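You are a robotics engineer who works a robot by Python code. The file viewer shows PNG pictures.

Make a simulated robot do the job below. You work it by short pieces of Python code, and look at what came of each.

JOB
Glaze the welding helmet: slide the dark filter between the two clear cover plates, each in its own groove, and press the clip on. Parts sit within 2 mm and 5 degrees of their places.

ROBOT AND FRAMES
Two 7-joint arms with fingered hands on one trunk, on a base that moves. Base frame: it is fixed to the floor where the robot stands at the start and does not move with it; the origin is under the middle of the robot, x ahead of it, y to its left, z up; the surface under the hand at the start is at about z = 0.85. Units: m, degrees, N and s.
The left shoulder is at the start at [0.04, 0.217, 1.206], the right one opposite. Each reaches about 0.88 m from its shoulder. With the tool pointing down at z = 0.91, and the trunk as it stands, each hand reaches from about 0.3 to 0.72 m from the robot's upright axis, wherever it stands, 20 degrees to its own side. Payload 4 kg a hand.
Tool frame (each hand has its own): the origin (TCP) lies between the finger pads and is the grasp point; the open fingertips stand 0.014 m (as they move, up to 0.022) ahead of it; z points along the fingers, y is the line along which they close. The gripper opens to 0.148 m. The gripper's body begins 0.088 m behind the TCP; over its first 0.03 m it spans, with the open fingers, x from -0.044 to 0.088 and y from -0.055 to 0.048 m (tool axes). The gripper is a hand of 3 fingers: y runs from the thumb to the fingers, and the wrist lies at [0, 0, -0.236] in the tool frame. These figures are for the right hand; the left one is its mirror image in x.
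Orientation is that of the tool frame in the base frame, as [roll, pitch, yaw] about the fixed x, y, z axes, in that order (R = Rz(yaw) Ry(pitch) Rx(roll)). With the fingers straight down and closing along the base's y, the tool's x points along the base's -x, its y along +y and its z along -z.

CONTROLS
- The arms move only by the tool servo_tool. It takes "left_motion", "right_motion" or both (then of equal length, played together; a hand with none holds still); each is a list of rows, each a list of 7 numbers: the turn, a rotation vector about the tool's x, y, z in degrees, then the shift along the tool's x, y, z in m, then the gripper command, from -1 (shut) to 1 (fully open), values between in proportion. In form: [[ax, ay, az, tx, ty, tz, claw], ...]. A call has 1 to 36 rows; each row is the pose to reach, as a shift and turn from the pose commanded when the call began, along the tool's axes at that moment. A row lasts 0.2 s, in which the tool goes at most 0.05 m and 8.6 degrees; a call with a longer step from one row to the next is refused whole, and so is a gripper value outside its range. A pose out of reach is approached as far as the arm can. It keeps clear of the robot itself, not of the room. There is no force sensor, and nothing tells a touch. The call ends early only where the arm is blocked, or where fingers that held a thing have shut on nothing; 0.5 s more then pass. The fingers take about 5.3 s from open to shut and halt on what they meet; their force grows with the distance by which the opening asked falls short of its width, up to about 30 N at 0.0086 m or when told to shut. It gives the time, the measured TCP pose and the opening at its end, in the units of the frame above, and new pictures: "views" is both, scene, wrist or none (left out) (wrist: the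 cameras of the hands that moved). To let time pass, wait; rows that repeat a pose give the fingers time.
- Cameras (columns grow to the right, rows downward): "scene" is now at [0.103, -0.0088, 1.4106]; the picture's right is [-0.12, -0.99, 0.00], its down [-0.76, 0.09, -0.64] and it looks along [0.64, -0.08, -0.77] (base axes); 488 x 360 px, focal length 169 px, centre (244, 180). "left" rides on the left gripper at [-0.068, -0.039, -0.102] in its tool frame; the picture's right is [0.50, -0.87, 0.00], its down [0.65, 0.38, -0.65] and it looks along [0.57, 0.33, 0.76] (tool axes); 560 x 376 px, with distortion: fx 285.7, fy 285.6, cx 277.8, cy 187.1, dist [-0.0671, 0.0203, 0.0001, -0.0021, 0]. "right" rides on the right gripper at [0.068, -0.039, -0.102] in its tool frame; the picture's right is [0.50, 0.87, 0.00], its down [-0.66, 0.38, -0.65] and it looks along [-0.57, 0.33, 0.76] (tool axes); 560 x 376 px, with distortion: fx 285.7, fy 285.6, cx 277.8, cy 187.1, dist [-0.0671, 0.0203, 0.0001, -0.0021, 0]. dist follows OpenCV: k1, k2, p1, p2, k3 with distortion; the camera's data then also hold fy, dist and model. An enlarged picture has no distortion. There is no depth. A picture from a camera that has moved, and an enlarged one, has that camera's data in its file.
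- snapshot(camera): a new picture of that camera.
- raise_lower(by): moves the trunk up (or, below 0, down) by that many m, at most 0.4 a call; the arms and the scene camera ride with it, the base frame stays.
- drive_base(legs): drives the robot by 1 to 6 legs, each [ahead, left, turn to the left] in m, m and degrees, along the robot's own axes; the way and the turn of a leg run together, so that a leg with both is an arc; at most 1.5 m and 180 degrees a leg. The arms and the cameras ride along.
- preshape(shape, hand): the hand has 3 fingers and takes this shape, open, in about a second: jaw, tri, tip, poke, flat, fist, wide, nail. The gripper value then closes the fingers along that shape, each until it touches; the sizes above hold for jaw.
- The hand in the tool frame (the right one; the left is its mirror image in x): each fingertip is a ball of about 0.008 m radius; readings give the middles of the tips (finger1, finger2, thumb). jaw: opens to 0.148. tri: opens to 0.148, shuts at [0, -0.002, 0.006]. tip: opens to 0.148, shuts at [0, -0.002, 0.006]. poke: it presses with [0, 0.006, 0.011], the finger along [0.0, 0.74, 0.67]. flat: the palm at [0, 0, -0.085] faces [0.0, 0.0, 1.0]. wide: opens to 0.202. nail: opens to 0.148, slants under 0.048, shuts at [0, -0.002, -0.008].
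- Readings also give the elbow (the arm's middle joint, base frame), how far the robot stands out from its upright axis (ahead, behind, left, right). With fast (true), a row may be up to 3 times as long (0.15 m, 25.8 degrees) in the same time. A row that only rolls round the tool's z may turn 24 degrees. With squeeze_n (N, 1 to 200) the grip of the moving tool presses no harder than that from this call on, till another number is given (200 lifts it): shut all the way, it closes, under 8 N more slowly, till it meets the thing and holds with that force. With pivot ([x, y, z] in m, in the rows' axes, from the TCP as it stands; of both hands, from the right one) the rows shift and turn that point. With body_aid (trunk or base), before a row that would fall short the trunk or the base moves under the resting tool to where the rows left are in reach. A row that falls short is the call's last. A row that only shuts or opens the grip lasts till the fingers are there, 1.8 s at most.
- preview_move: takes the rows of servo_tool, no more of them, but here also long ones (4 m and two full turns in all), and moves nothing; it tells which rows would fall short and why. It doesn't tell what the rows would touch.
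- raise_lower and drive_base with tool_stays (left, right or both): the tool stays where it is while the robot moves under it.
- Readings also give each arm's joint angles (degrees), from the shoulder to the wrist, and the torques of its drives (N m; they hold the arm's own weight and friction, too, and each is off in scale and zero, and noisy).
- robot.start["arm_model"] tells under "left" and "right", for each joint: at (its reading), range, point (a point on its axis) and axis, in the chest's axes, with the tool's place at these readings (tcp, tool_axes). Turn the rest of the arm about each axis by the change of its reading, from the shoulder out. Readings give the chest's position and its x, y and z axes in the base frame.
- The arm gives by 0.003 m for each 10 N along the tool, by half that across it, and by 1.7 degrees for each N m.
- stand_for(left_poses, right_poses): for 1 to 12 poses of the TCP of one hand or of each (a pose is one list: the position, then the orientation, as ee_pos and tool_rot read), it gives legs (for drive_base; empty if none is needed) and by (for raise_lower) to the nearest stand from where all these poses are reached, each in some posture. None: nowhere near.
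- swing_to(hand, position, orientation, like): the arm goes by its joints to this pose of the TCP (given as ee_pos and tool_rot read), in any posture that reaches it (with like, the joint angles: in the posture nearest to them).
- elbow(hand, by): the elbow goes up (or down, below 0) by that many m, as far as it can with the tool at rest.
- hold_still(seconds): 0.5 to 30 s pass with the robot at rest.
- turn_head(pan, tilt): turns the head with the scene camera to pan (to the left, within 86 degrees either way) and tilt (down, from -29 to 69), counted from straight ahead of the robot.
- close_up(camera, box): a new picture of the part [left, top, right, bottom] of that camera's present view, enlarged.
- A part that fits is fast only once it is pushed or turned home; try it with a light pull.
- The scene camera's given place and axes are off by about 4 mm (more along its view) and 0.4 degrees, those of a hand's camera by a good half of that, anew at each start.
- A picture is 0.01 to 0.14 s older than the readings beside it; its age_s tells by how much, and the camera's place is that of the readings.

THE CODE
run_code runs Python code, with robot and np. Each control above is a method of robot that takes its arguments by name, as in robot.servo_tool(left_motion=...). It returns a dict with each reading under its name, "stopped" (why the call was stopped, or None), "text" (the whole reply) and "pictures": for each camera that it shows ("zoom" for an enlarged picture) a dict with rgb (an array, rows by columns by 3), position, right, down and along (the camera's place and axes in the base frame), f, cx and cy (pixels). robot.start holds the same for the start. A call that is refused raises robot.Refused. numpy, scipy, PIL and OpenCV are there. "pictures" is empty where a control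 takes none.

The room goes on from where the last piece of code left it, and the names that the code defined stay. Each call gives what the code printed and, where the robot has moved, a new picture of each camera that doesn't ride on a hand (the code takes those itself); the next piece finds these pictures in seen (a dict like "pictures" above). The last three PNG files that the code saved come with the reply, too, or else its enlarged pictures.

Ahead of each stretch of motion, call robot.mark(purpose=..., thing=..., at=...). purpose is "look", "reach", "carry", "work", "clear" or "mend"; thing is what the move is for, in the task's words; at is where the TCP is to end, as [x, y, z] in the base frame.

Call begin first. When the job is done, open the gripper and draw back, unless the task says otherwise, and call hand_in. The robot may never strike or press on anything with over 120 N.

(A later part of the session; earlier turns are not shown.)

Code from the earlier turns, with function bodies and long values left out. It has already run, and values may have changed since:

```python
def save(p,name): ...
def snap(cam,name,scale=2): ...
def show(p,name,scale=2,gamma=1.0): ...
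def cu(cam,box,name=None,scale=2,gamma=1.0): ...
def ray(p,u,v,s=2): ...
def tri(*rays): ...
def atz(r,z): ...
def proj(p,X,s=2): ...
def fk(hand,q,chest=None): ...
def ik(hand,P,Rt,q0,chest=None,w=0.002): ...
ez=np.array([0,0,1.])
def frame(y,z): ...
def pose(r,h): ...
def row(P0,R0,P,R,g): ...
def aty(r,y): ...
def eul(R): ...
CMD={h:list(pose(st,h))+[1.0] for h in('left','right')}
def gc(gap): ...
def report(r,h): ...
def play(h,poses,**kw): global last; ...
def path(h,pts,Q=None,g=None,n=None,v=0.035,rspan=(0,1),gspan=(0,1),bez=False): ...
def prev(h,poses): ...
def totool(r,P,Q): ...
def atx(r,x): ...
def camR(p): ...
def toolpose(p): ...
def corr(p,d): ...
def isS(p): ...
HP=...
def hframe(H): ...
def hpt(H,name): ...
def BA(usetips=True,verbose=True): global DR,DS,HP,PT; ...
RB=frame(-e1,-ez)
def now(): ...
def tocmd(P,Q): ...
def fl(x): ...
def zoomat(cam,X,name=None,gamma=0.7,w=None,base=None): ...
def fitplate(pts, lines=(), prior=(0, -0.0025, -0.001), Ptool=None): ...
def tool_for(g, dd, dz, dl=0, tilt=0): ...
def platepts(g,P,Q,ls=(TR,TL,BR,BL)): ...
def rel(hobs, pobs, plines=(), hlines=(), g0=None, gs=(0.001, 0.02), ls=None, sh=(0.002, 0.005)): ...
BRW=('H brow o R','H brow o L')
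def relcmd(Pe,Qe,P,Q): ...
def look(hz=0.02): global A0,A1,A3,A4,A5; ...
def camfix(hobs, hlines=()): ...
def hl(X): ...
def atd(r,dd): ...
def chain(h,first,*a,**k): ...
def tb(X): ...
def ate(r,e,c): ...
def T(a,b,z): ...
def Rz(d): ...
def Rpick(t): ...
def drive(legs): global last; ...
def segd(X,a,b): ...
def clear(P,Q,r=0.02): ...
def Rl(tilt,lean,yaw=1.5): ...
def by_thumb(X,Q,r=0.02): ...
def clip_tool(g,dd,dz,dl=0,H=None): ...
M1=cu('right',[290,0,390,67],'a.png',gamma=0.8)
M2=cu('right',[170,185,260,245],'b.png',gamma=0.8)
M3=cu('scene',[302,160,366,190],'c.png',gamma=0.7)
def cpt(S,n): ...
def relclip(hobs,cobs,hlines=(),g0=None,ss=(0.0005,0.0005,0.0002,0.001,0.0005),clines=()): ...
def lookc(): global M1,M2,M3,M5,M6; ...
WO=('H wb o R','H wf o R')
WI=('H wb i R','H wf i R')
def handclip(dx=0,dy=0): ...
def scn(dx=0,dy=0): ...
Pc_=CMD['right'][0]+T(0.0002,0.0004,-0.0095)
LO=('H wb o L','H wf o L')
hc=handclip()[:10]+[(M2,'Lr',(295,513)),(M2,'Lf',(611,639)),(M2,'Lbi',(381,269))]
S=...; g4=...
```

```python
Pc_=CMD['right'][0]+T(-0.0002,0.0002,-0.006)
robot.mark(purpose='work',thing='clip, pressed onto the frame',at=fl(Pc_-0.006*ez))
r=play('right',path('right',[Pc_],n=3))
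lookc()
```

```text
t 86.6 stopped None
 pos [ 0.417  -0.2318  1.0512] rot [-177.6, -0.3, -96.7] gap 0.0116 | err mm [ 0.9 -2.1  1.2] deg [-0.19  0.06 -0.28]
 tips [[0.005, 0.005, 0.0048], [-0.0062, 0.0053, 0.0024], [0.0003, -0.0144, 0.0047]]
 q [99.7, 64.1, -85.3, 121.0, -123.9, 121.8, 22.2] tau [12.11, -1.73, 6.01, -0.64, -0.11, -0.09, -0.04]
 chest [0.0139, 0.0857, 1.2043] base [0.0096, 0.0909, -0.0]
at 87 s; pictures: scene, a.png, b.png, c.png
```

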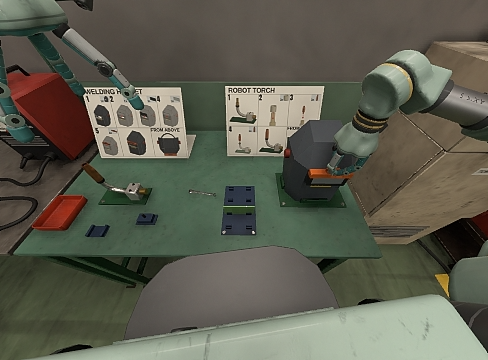

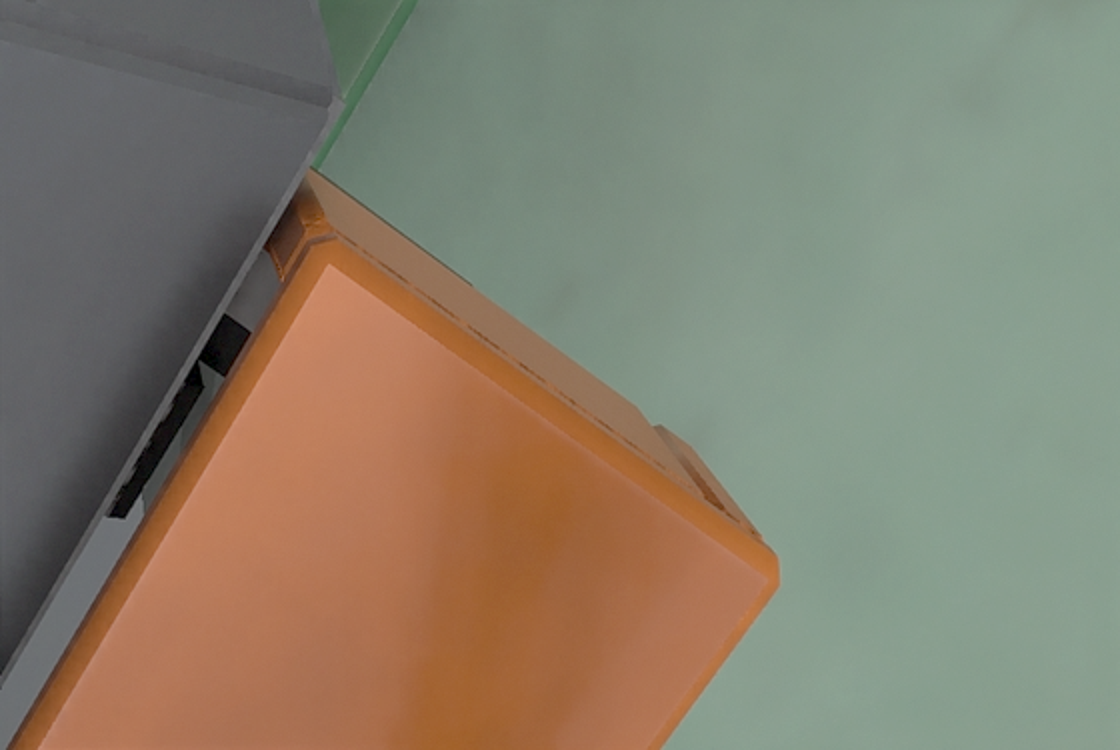

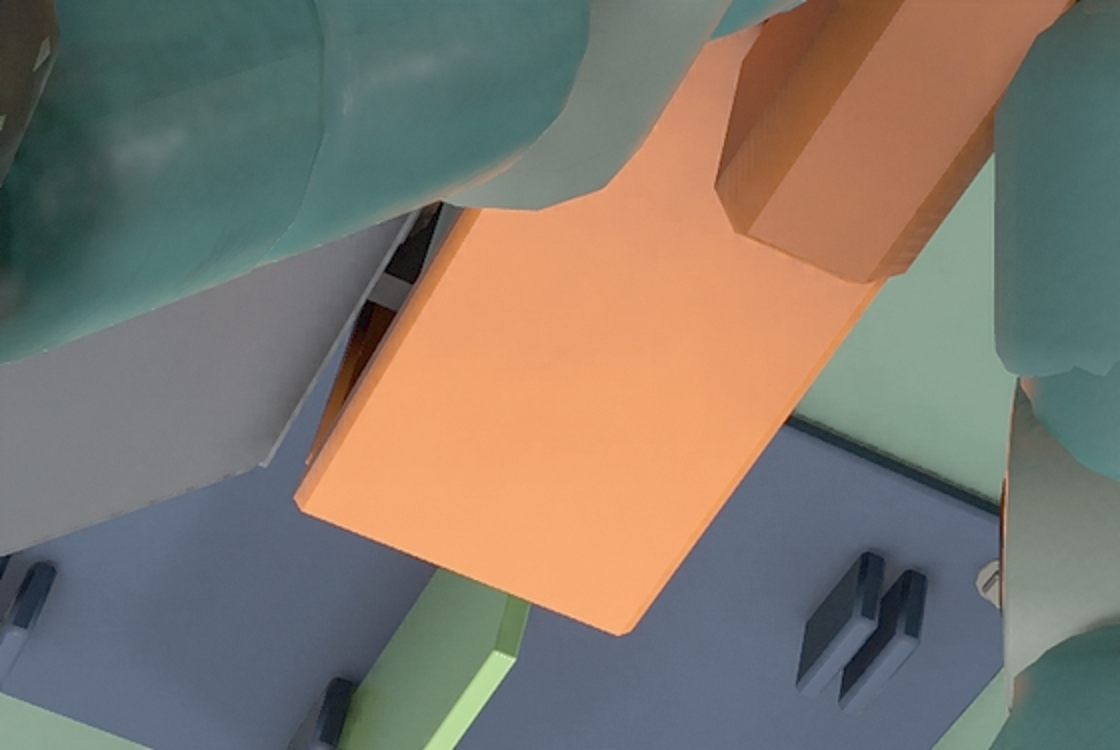

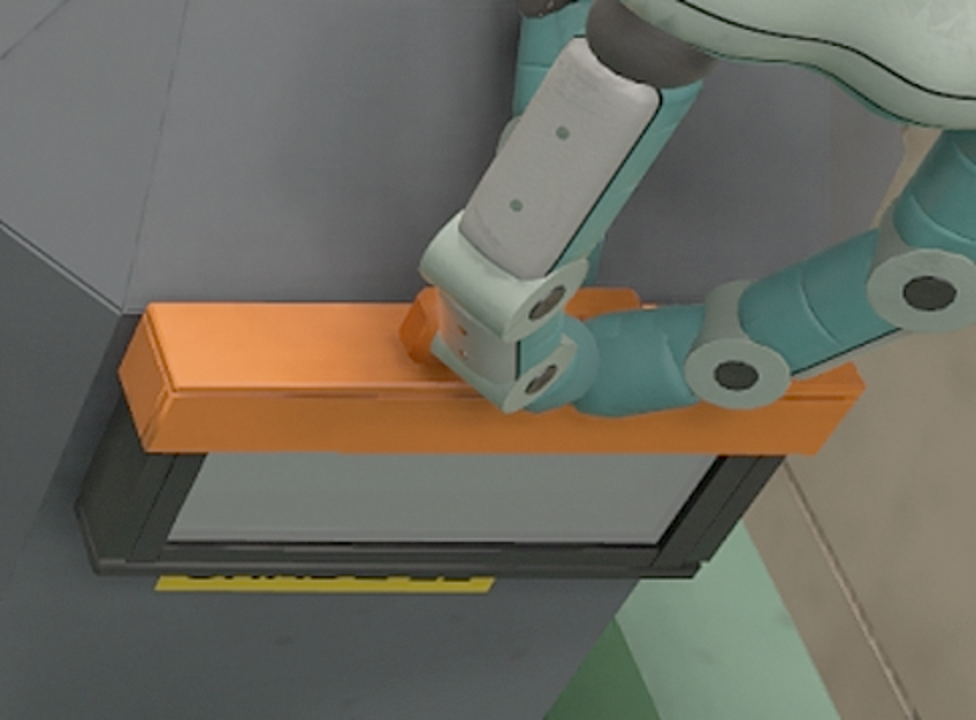

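```python
Pe,Qe,g4,S=relclip(scn(1,0),[(M1,'Rr',(330,264)),(M1,'Rf',(767,580)),(M1,'Rsk',(692,447)),(M2,'Lr',(303,511)),(M2,'Lf',(620,636)),(M3,'Lr',(150,304)),(M3,'Lf',(176,388)),(M3,'Rf',(863,388)),(M3,'Lfb',(148,451)),(M3,'Rfb',(816,454)),(M3,'Lbo',(119,372))],
 [(M1,*WI,(226,313)),(M1,*WI,(250,331)),(M1,*BRW,(344,103)),(M1,*BRW,(0,690)),(M2,*BRW,(266,467)),(M2,*LO,(369,299)),(M2,*LO,(397,311))],g0=g4)
Pc_=CMD['right'][0]+T(0,0,-0.0075)
robot.mark(purpose='work',thing='clip, pressed home',at=fl(Pc_))
r=play('right',path('right',[Pc_],n=4),squeeze_n=22)
lookc()
```

```text
res [ 0.5  0.2  0.9  0.2 -0.3  0.5  0.1  0.5 -0.5  0.1 -0.2 -0.1  0.6 -0.5 -0.4  0.9  0.4  0.2  0.2 -0.7  0.2  1.1  0.6 -1.6  0.3 -0.6 -0.8  0.9 -0.2 -0.1 -0.9
 -1.2 -0.1  0.2  0.2 -0.6 -0.2 -0.4 -0.4  0.6 -0.5 -0.1  0.7 -0.3  0.4  0.1 -0.1 -0.4 -0.  -0.1  0.3 -0.   0.1  0.3  0.2 -0.  -0.1  0.3  0.1  0.1 -0.1  0. ]
tool [ 0.4182 -0.2304  1.0494] [-177.5155   -0.0407  -96.5104] g [-7.17 -6.1  15.59] [-1.74 -0.23  0.29] shape [62.4   9.84  0.67 18.82  2.71]
Rr Rf Lr Lf Rfb Lfb in helmet mm
 [[  7.93 -62.09  14.2 ]
 [-11.76 -62.2   13.94]
 [  7.19  62.7   14.63]
 [-12.49  62.59  14.37]
 [-12.19 -62.21  -4.29]
 [-12.93  62.72  -3.86]]
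t 87.6 stopped None
 pos [ 0.4169 -0.2329  1.0486] rot [-177.4, -0.3, -96.7] gap 0.0119 | err mm [ 0.8 -3.2  6.1] deg [-0.21 -0.13 -0.28]
 tips [[0.0039, 0.0055, 0.0052], [-0.005, 0.0049, 0.0027], [0.0003, -0.0144, 0.0047]]
 q [99.2, 64.1, -85.3, 121.0, -124.2, 121.4, 22.4] tau [6.98, -4.44, 2.87, -0.01, 0.18, -0.42, -0.02]
 chest [0.0117, 0.0859, 1.2054] base [0.0096, 0.0909, -0.0]
at 88 s; pictures: scene, a.png, b.png, c.png
```

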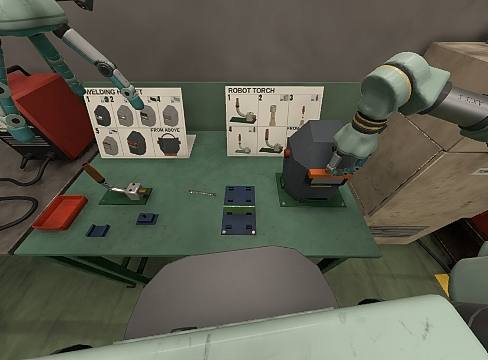

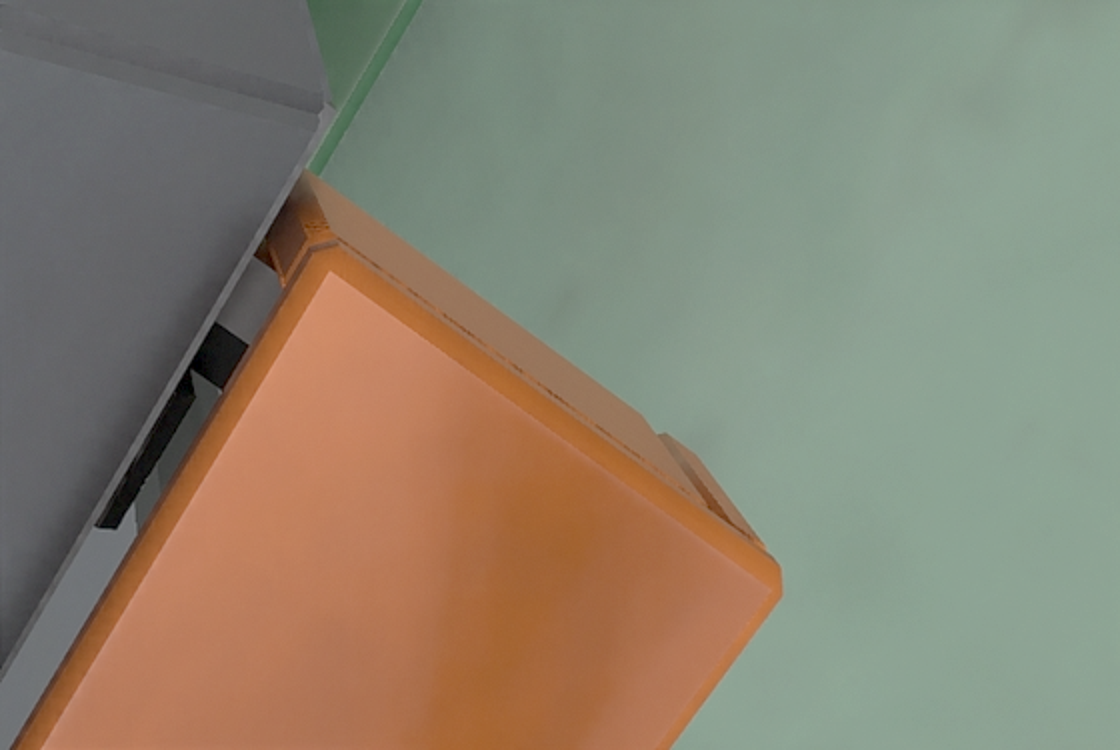

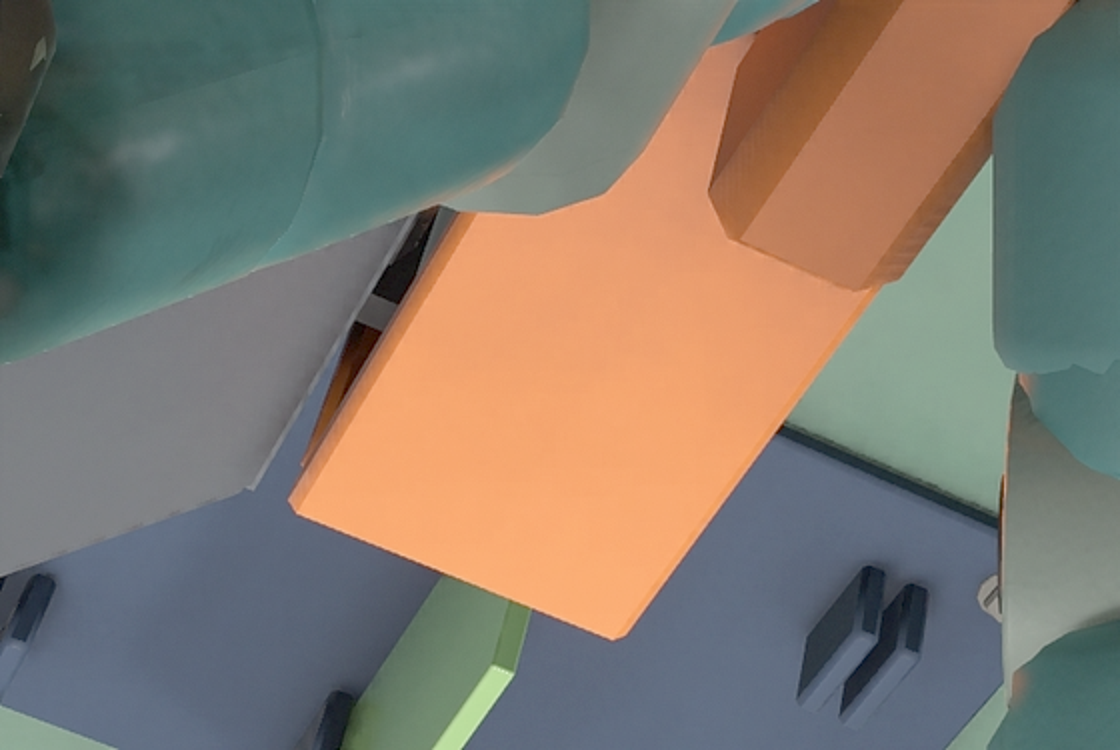

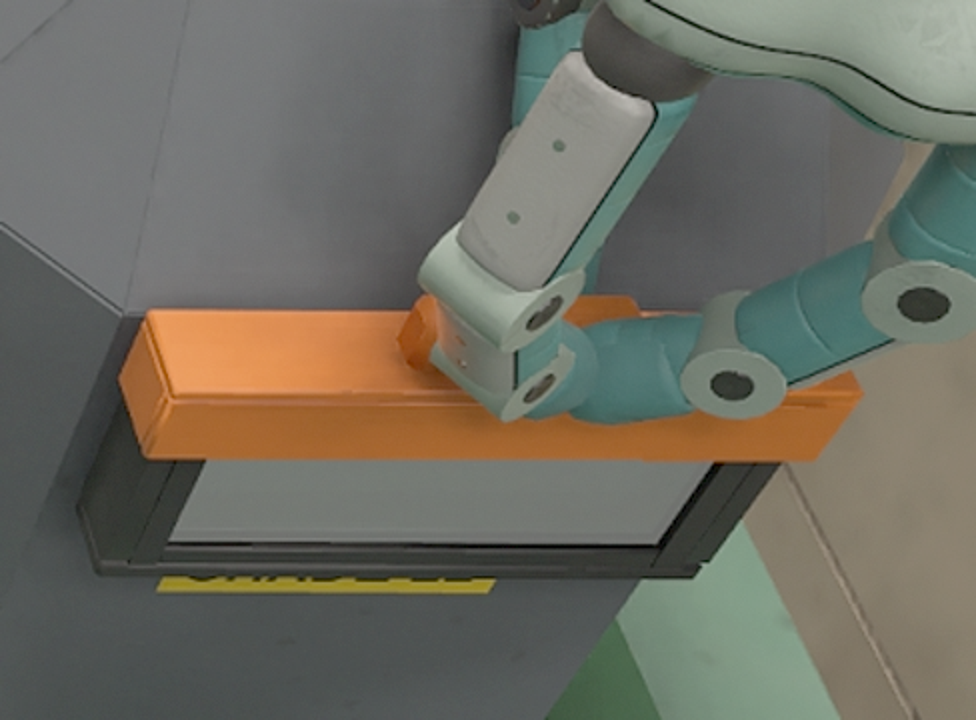

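```python
Pe,Qe,g4,S=relclip(scn(2,2),[(M1,'Rr',(331,271)),(M1,'Rf',(770,590)),(M1,'Rsk',(696,454)),(M2,'Lr',(298,515)),(M2,'Lf',(615,640)),(M3,'Lr',(149,311)),(M3,'Lf',(174,394)),(M3,'Rf',(860,395)),(M3,'Lfb',(147,458)),(M3,'Rfb',(814,462)),(M3,'Lbo',(119,379))],
 [(M1,*WI,(216,322)),(M1,*WI,(249,347)),(M1,*WO,(255,256)),(M1,*BRW,(335,108)),(M1,*BRW,(0,679)),(M2,*BRW,(255,490)),(M2,*LO,(356,320)),(M2,*LO,(384,332))],g0=g4)
M6=cu('right',[300,5,350,39],'a.png',gamma=0.6)
M7=zoomat('scene',hpt(HP,'H r1 o L')+0.002*ez,'b.png',gamma=0.6,w=30)
M1a,M2a,M3a=M1,M2,M3
```

```text
res [ 0.6 -0.1  0.9  0.  -0.8  0.2 -0.5  0.3 -0.4  0.  -0.1  0.   0.4 -0.6 -0.5  0.9  0.2 -0.   0.1 -0.4  0.4  1.2  0.9 -1.2  0.8 -0.2 -0.9  0.9  0.  -0.1 -1.1
 -1.1  0.8  1.3 -1.8 -0.1  0.1 -0.1 -0.3 -0.3  0.8  0.3 -0.2  1.  -0.2  0.1  0.4 -0.1 -0.   0.1 -0.3  0.3 -0.  -0.1 -0.3 -0.1  0.1  0.   0.2  0.1  0.1 -0.
  0. ]
tool [ 0.4179 -0.2305  1.0475] [-177.3633   -0.0815  -96.6523] g [-7.26 -6.21 15.04] [-1.89 -0.08  0.41] shape [62.36  9.84  0.69 18.93  2.71]
Rr Rf Lr Lf Rfb Lfb in helmet mm
 [[  7.43 -62.15  13.11]
 [-12.26 -62.18  12.86]
 [  7.28  62.57  13.13]
 [-12.4   62.55  12.87]
 [-12.71 -62.26  -5.48]
 [-12.85  62.64  -5.47]]
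at 88 s; pictures: a.png, b.png
```

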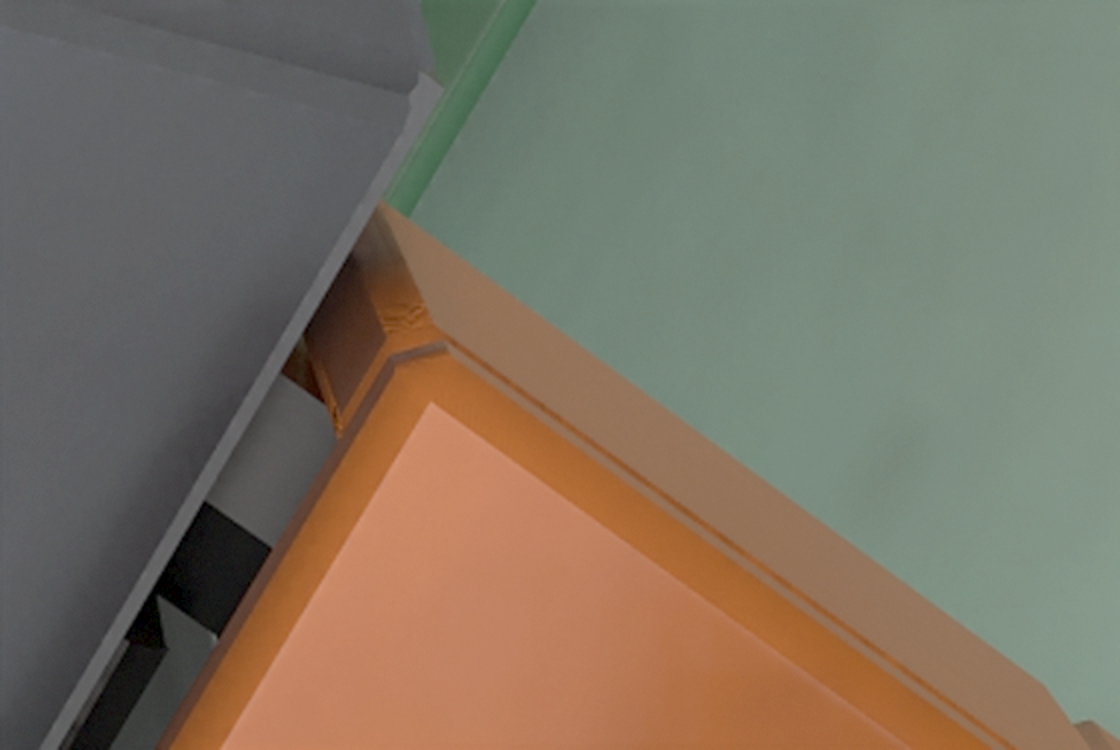

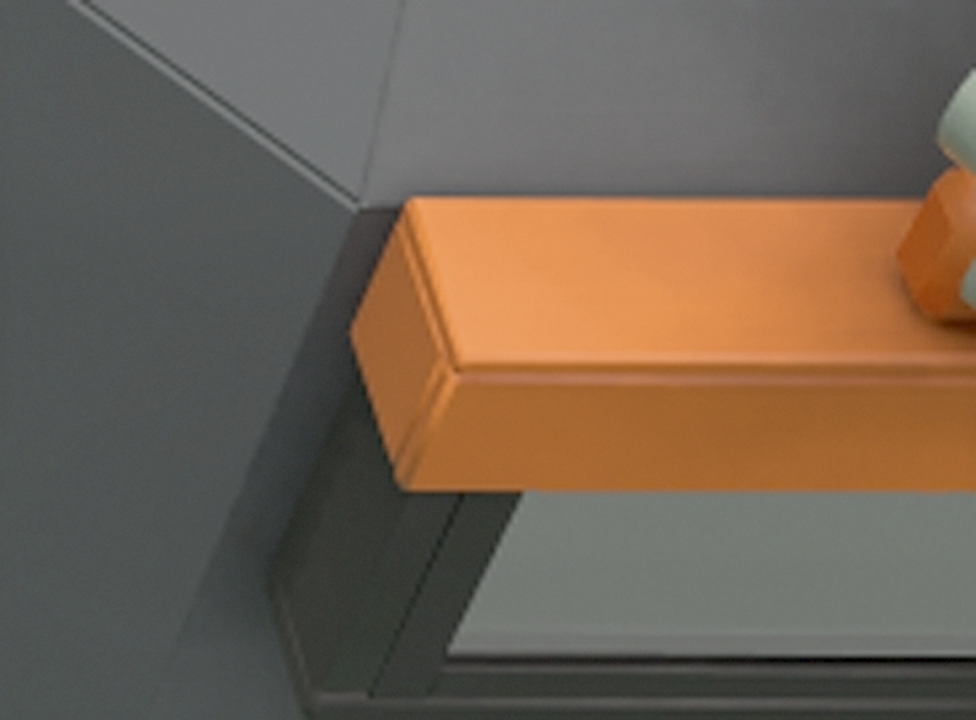

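```python
Pc_=CMD['right'][0]+T(0,0,-0.005)
robot.mark(purpose='work',thing='clip, pressed home',at=fl(Pc_))
r=play('right',path('right',[Pc_],n=3))
lookc()
```

```text
t 88.4 stopped None
 pos [ 0.4173 -0.2329  1.0483] rot [-177.2, -0.2, -96.7] gap 0.0122 | err mm [ 1.2 -3.2 10.8] deg [-0.13 -0.34 -0.28]
 tips [[0.0033, 0.005, 0.0039], [-0.005, 0.0049, 0.0027], [0.0003, -0.0144, 0.0047]]
 q [99.1, 64.1, -85.2, 121.0, -124.3, 121.3, 22.5] tau [3.71, -4.04, 1.23, 0.68, 0.38, -0.56, 0.06]
 chest [0.0098, 0.0862, 1.205] base [0.0096, 0.0909, -0.0]
at 88 s; pictures: scene, a.png, b.png, c.png
```

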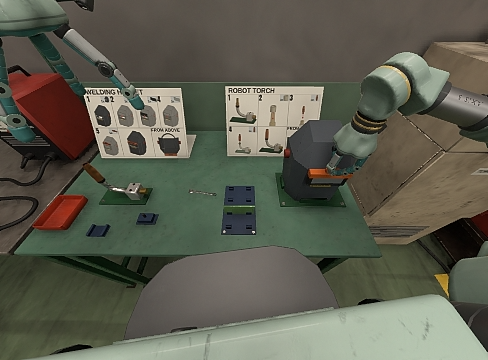

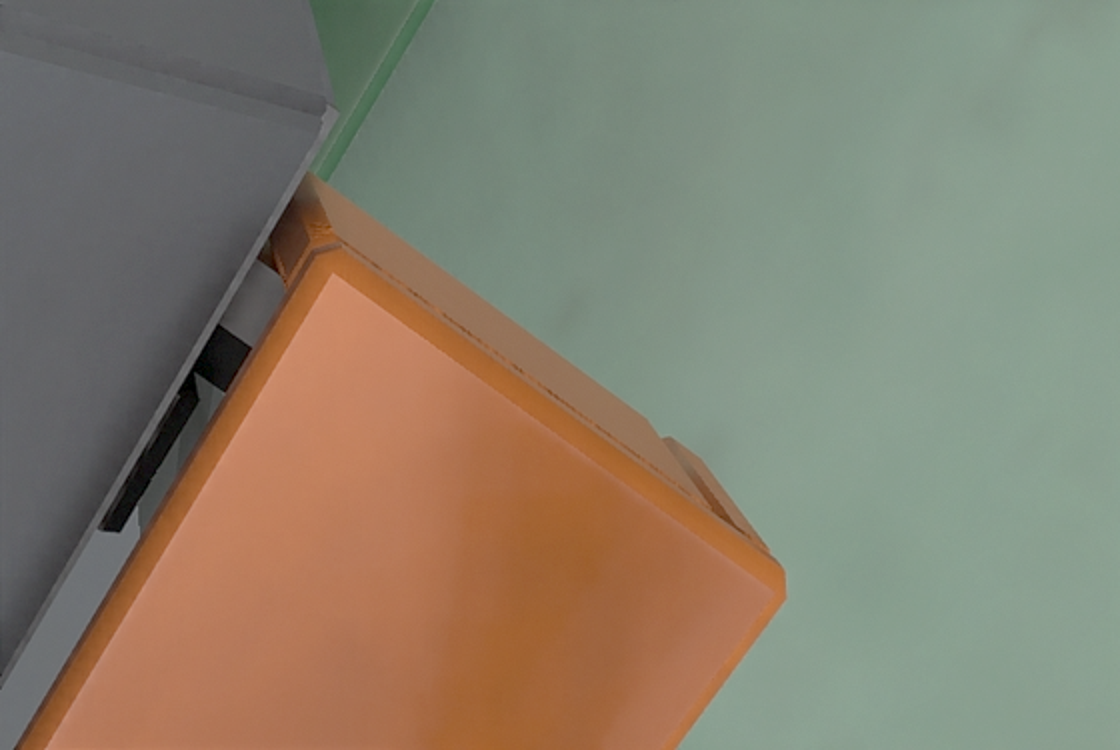

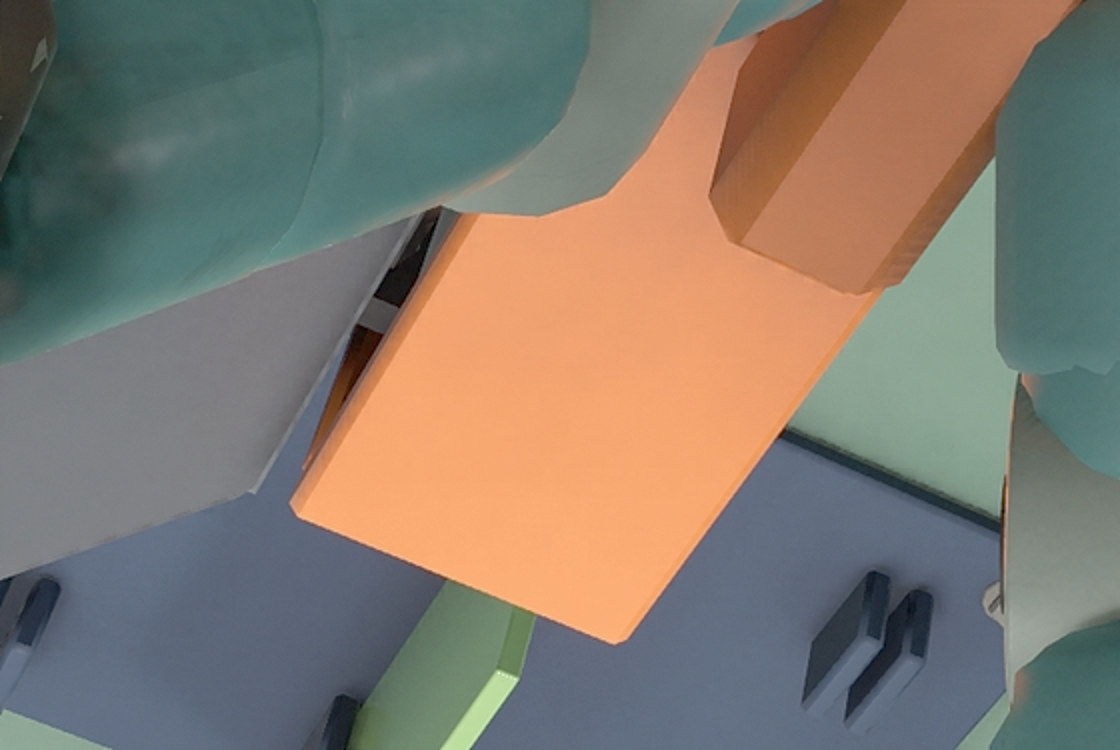

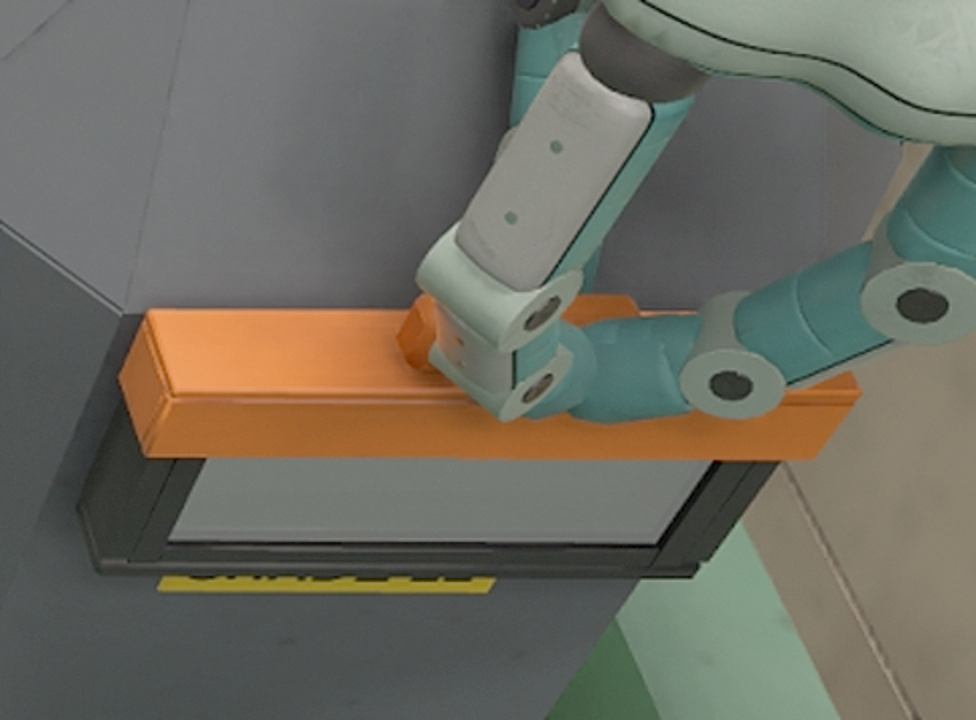

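```python
Pc_=CMD['right'][0]+T(0,0,0.0130)
robot.mark(purpose='work',thing='clip, light pull to check',at=fl(Pc_))
r=play('right',path('right',[Pc_],n=4))
lookc()
```

```text
t 89.5 stopped None
 pos [ 0.4172 -0.2324  1.0491] rot [-177.7, -0.2, -96.6] gap 0.0122 | err mm [ 1.1 -2.7 -1.4] deg [-0.08  0.15 -0.18]
 tips [[0.0033, 0.005, 0.0039], [-0.005, 0.0049, 0.0027], [0.0003, -0.0144, 0.0047]]
 q [99.4, 64.1, -85.2, 121.2, -123.9, 121.8, 22.3] tau [14.05, -1.66, 7.24, -0.15, 0.13, 0.16, 0.0]
 chest [0.0142, 0.0852, 1.2032] base [0.0097, 0.091, 0.1]
at 90 s; pictures: scene, a.png, b.png, c.png
```

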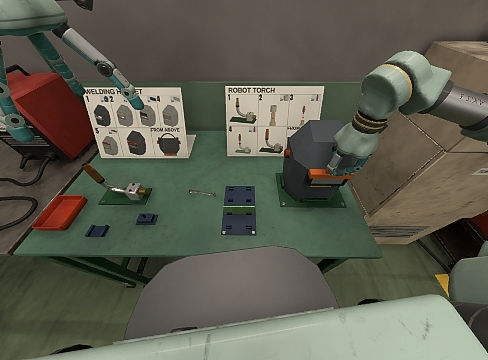

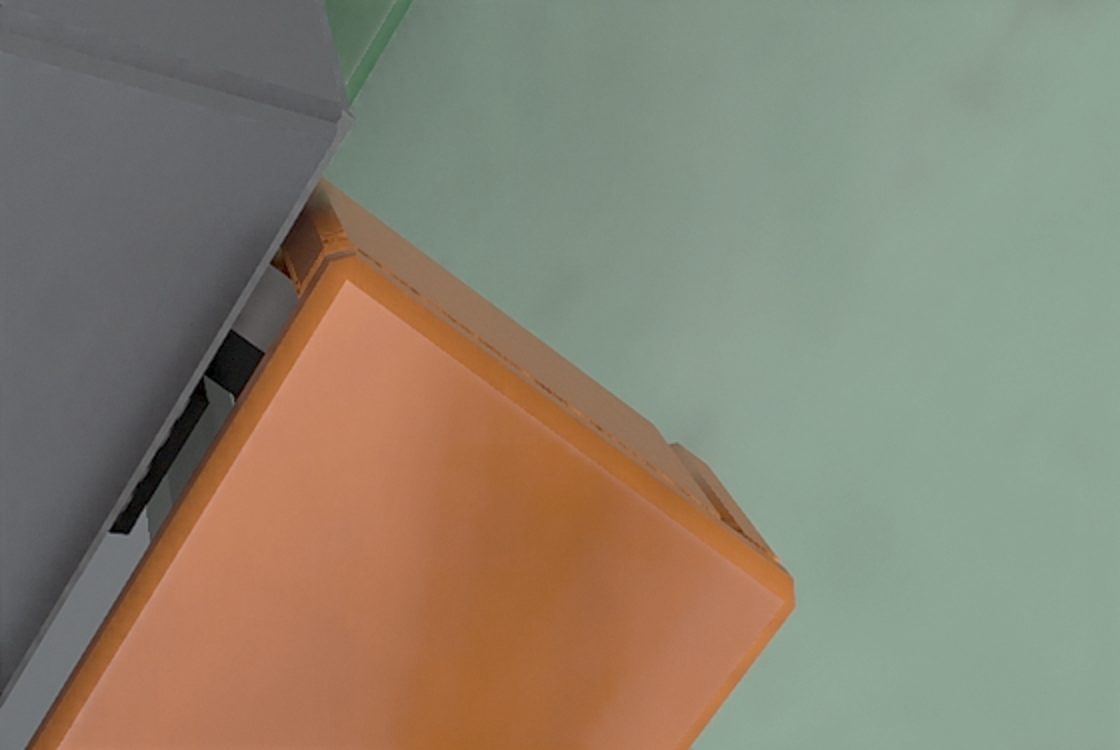

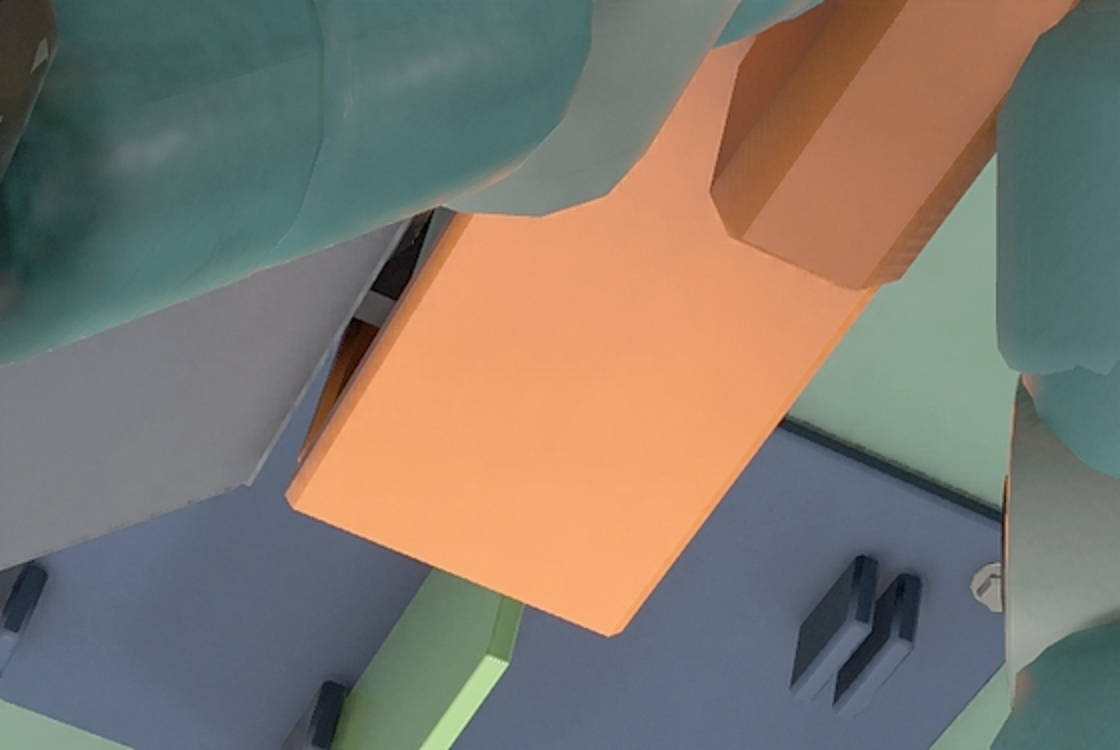

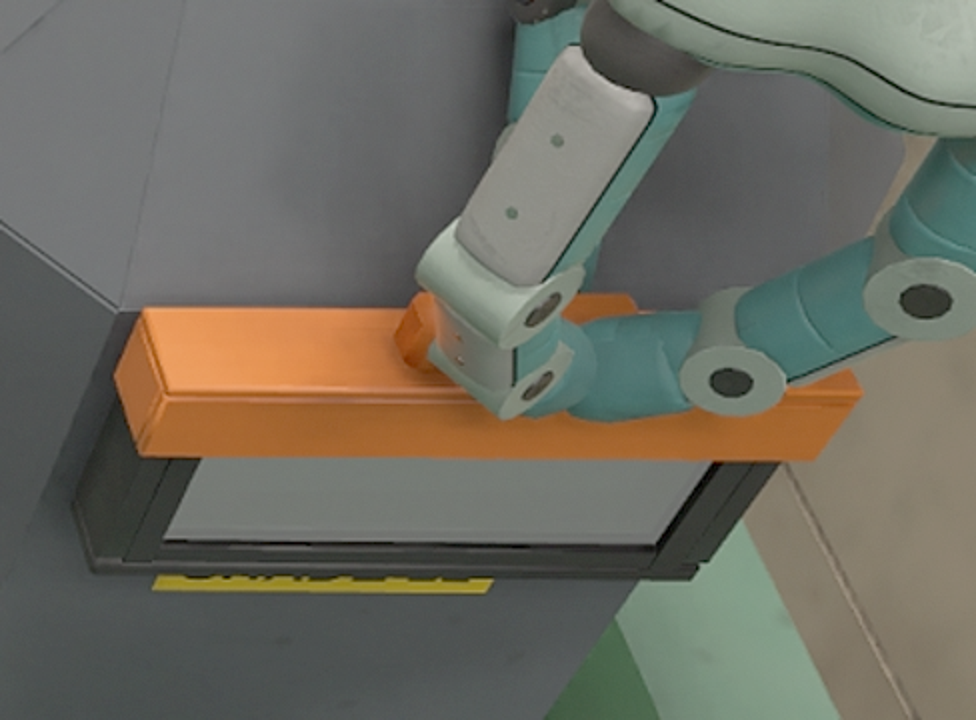

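```python
P0,Q0,_=CMD['right']
Pend=np.array([0.345,-0.235,1.17])
robot.mark(purpose='clear',thing='clip',at=fl(Pend))
r=play('right',[(P0,Q0,gc(0.023))])
if r['right_finger_gap']>0.019:
    ps=path('right',[P0+[0,0,0.05],P0+[-0.005,0,0.09],Pend],RB,gc(0.08),n=12,bez=True,gspan=(0.25,1))
    r=play('right',ps)
F1=zoomat('scene',hframe(HP)[0]+0.008*ez,'a.png',gamma=0.6,w=60)
F2=snap('right','b.png');F3=snap('scene','c.png')
```

```text
t 90.7 stopped None
 pos [ 0.416  -0.2316  1.0519] rot [-177.6, -0.3, -96.7] gap 0.0201 | err mm [-0.1 -1.9  1.4] deg [-0.19  0.06 -0.28]
 tips [[0.0081, 0.0077, 0.0045], [-0.01, 0.0083, 0.0027], [-0.0003, -0.0185, 0.0057]]
 q [99.7, 64.1, -85.1, 121.1, -123.9, 122.0, 22.2] tau [11.97, -2.73, 6.27, -0.43, -0.15, -0.09, 0.02]
 chest [0.0144, 0.0864, 1.2045] base [0.0096, 0.0909, -0.0]
t 93.5 stopped None
 pos [ 0.3468 -0.2369  1.1709] rot [-179.9, 0.0, -97.1] gap 0.0787 | err mm [ 1.8 -1.9  0.9] deg [-0.01 -0.1   0.  ]
 tips [[0.0411, 0.024, 0.0064], [-0.0404, 0.0241, 0.006], [0.0002, -0.0472, 0.0058]]
 q [120.0, 65.8, -83.6, 122.3, -117.1, 143.6, 13.0] tau [10.54, -7.04, 5.01, -1.4, 0.01, 0.08, -0.03]
 chest [0.0141, 0.0863, 1.2045] base [0.0096, 0.0909, -0.0]
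at 94 s; pictures: scene, a.png, b.png, c.png
```

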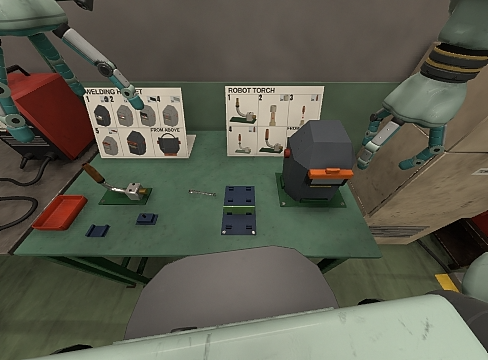

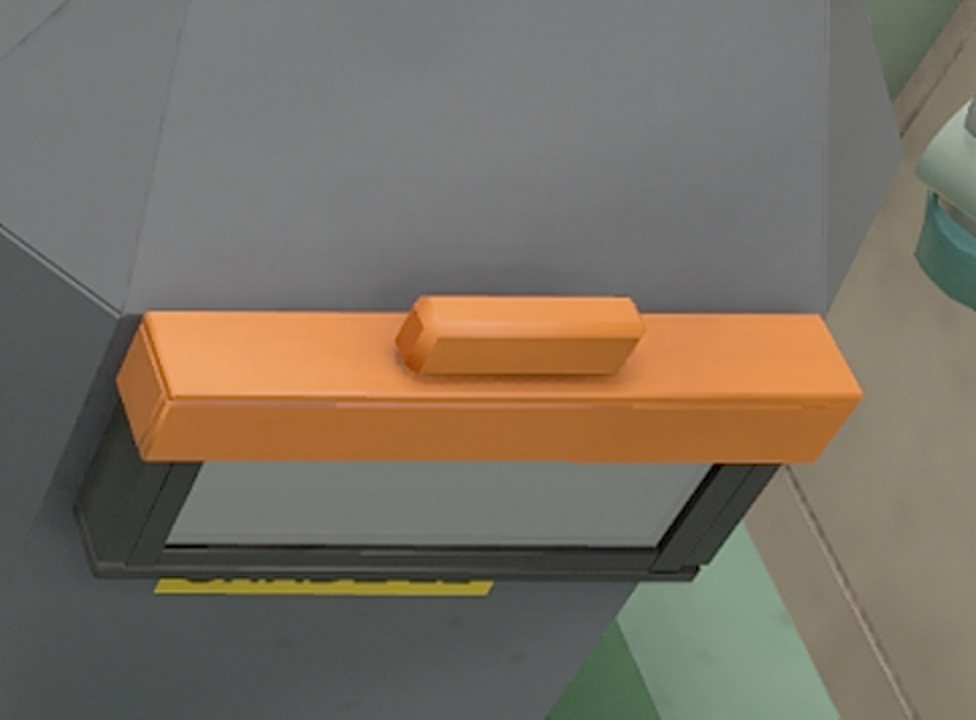

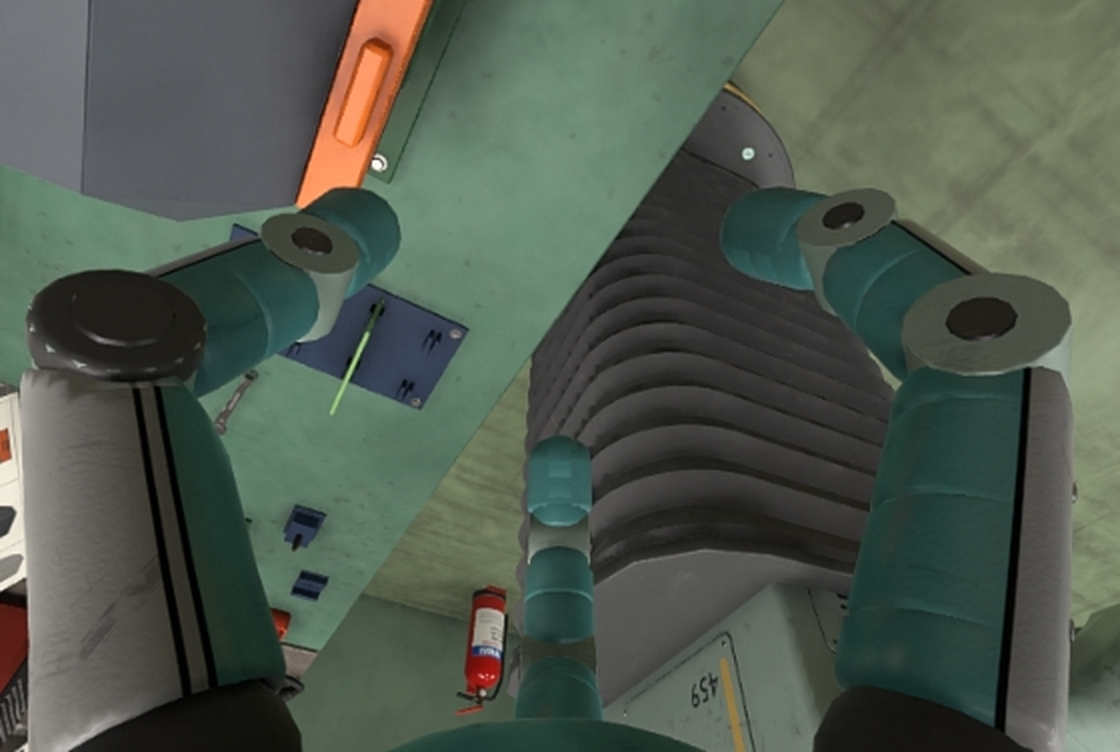

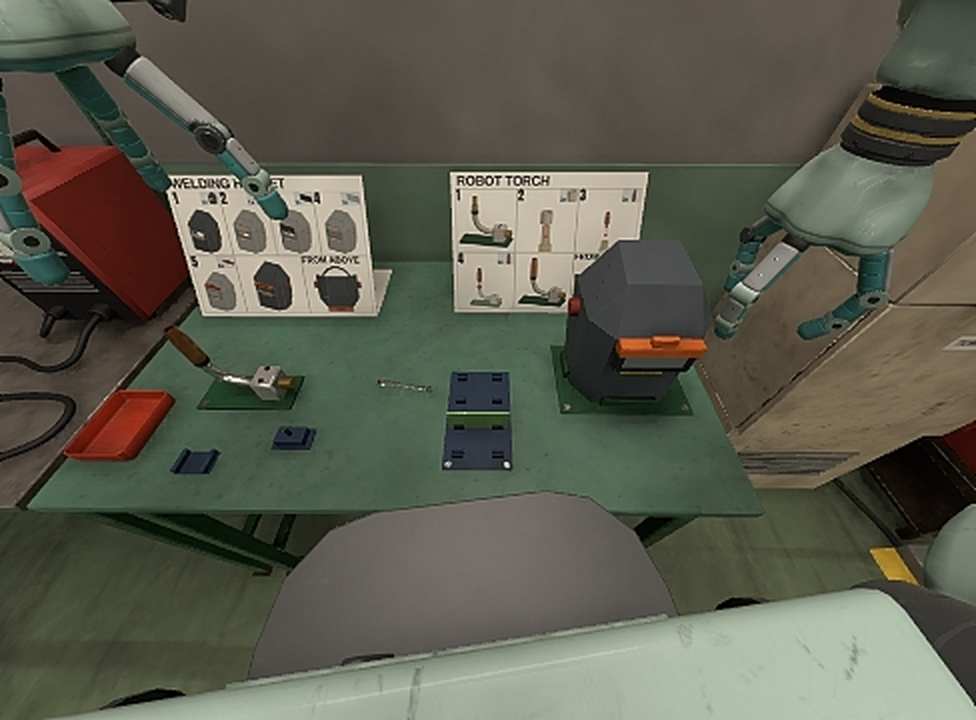

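Request:
hand_in()

```text
Handed in.
```

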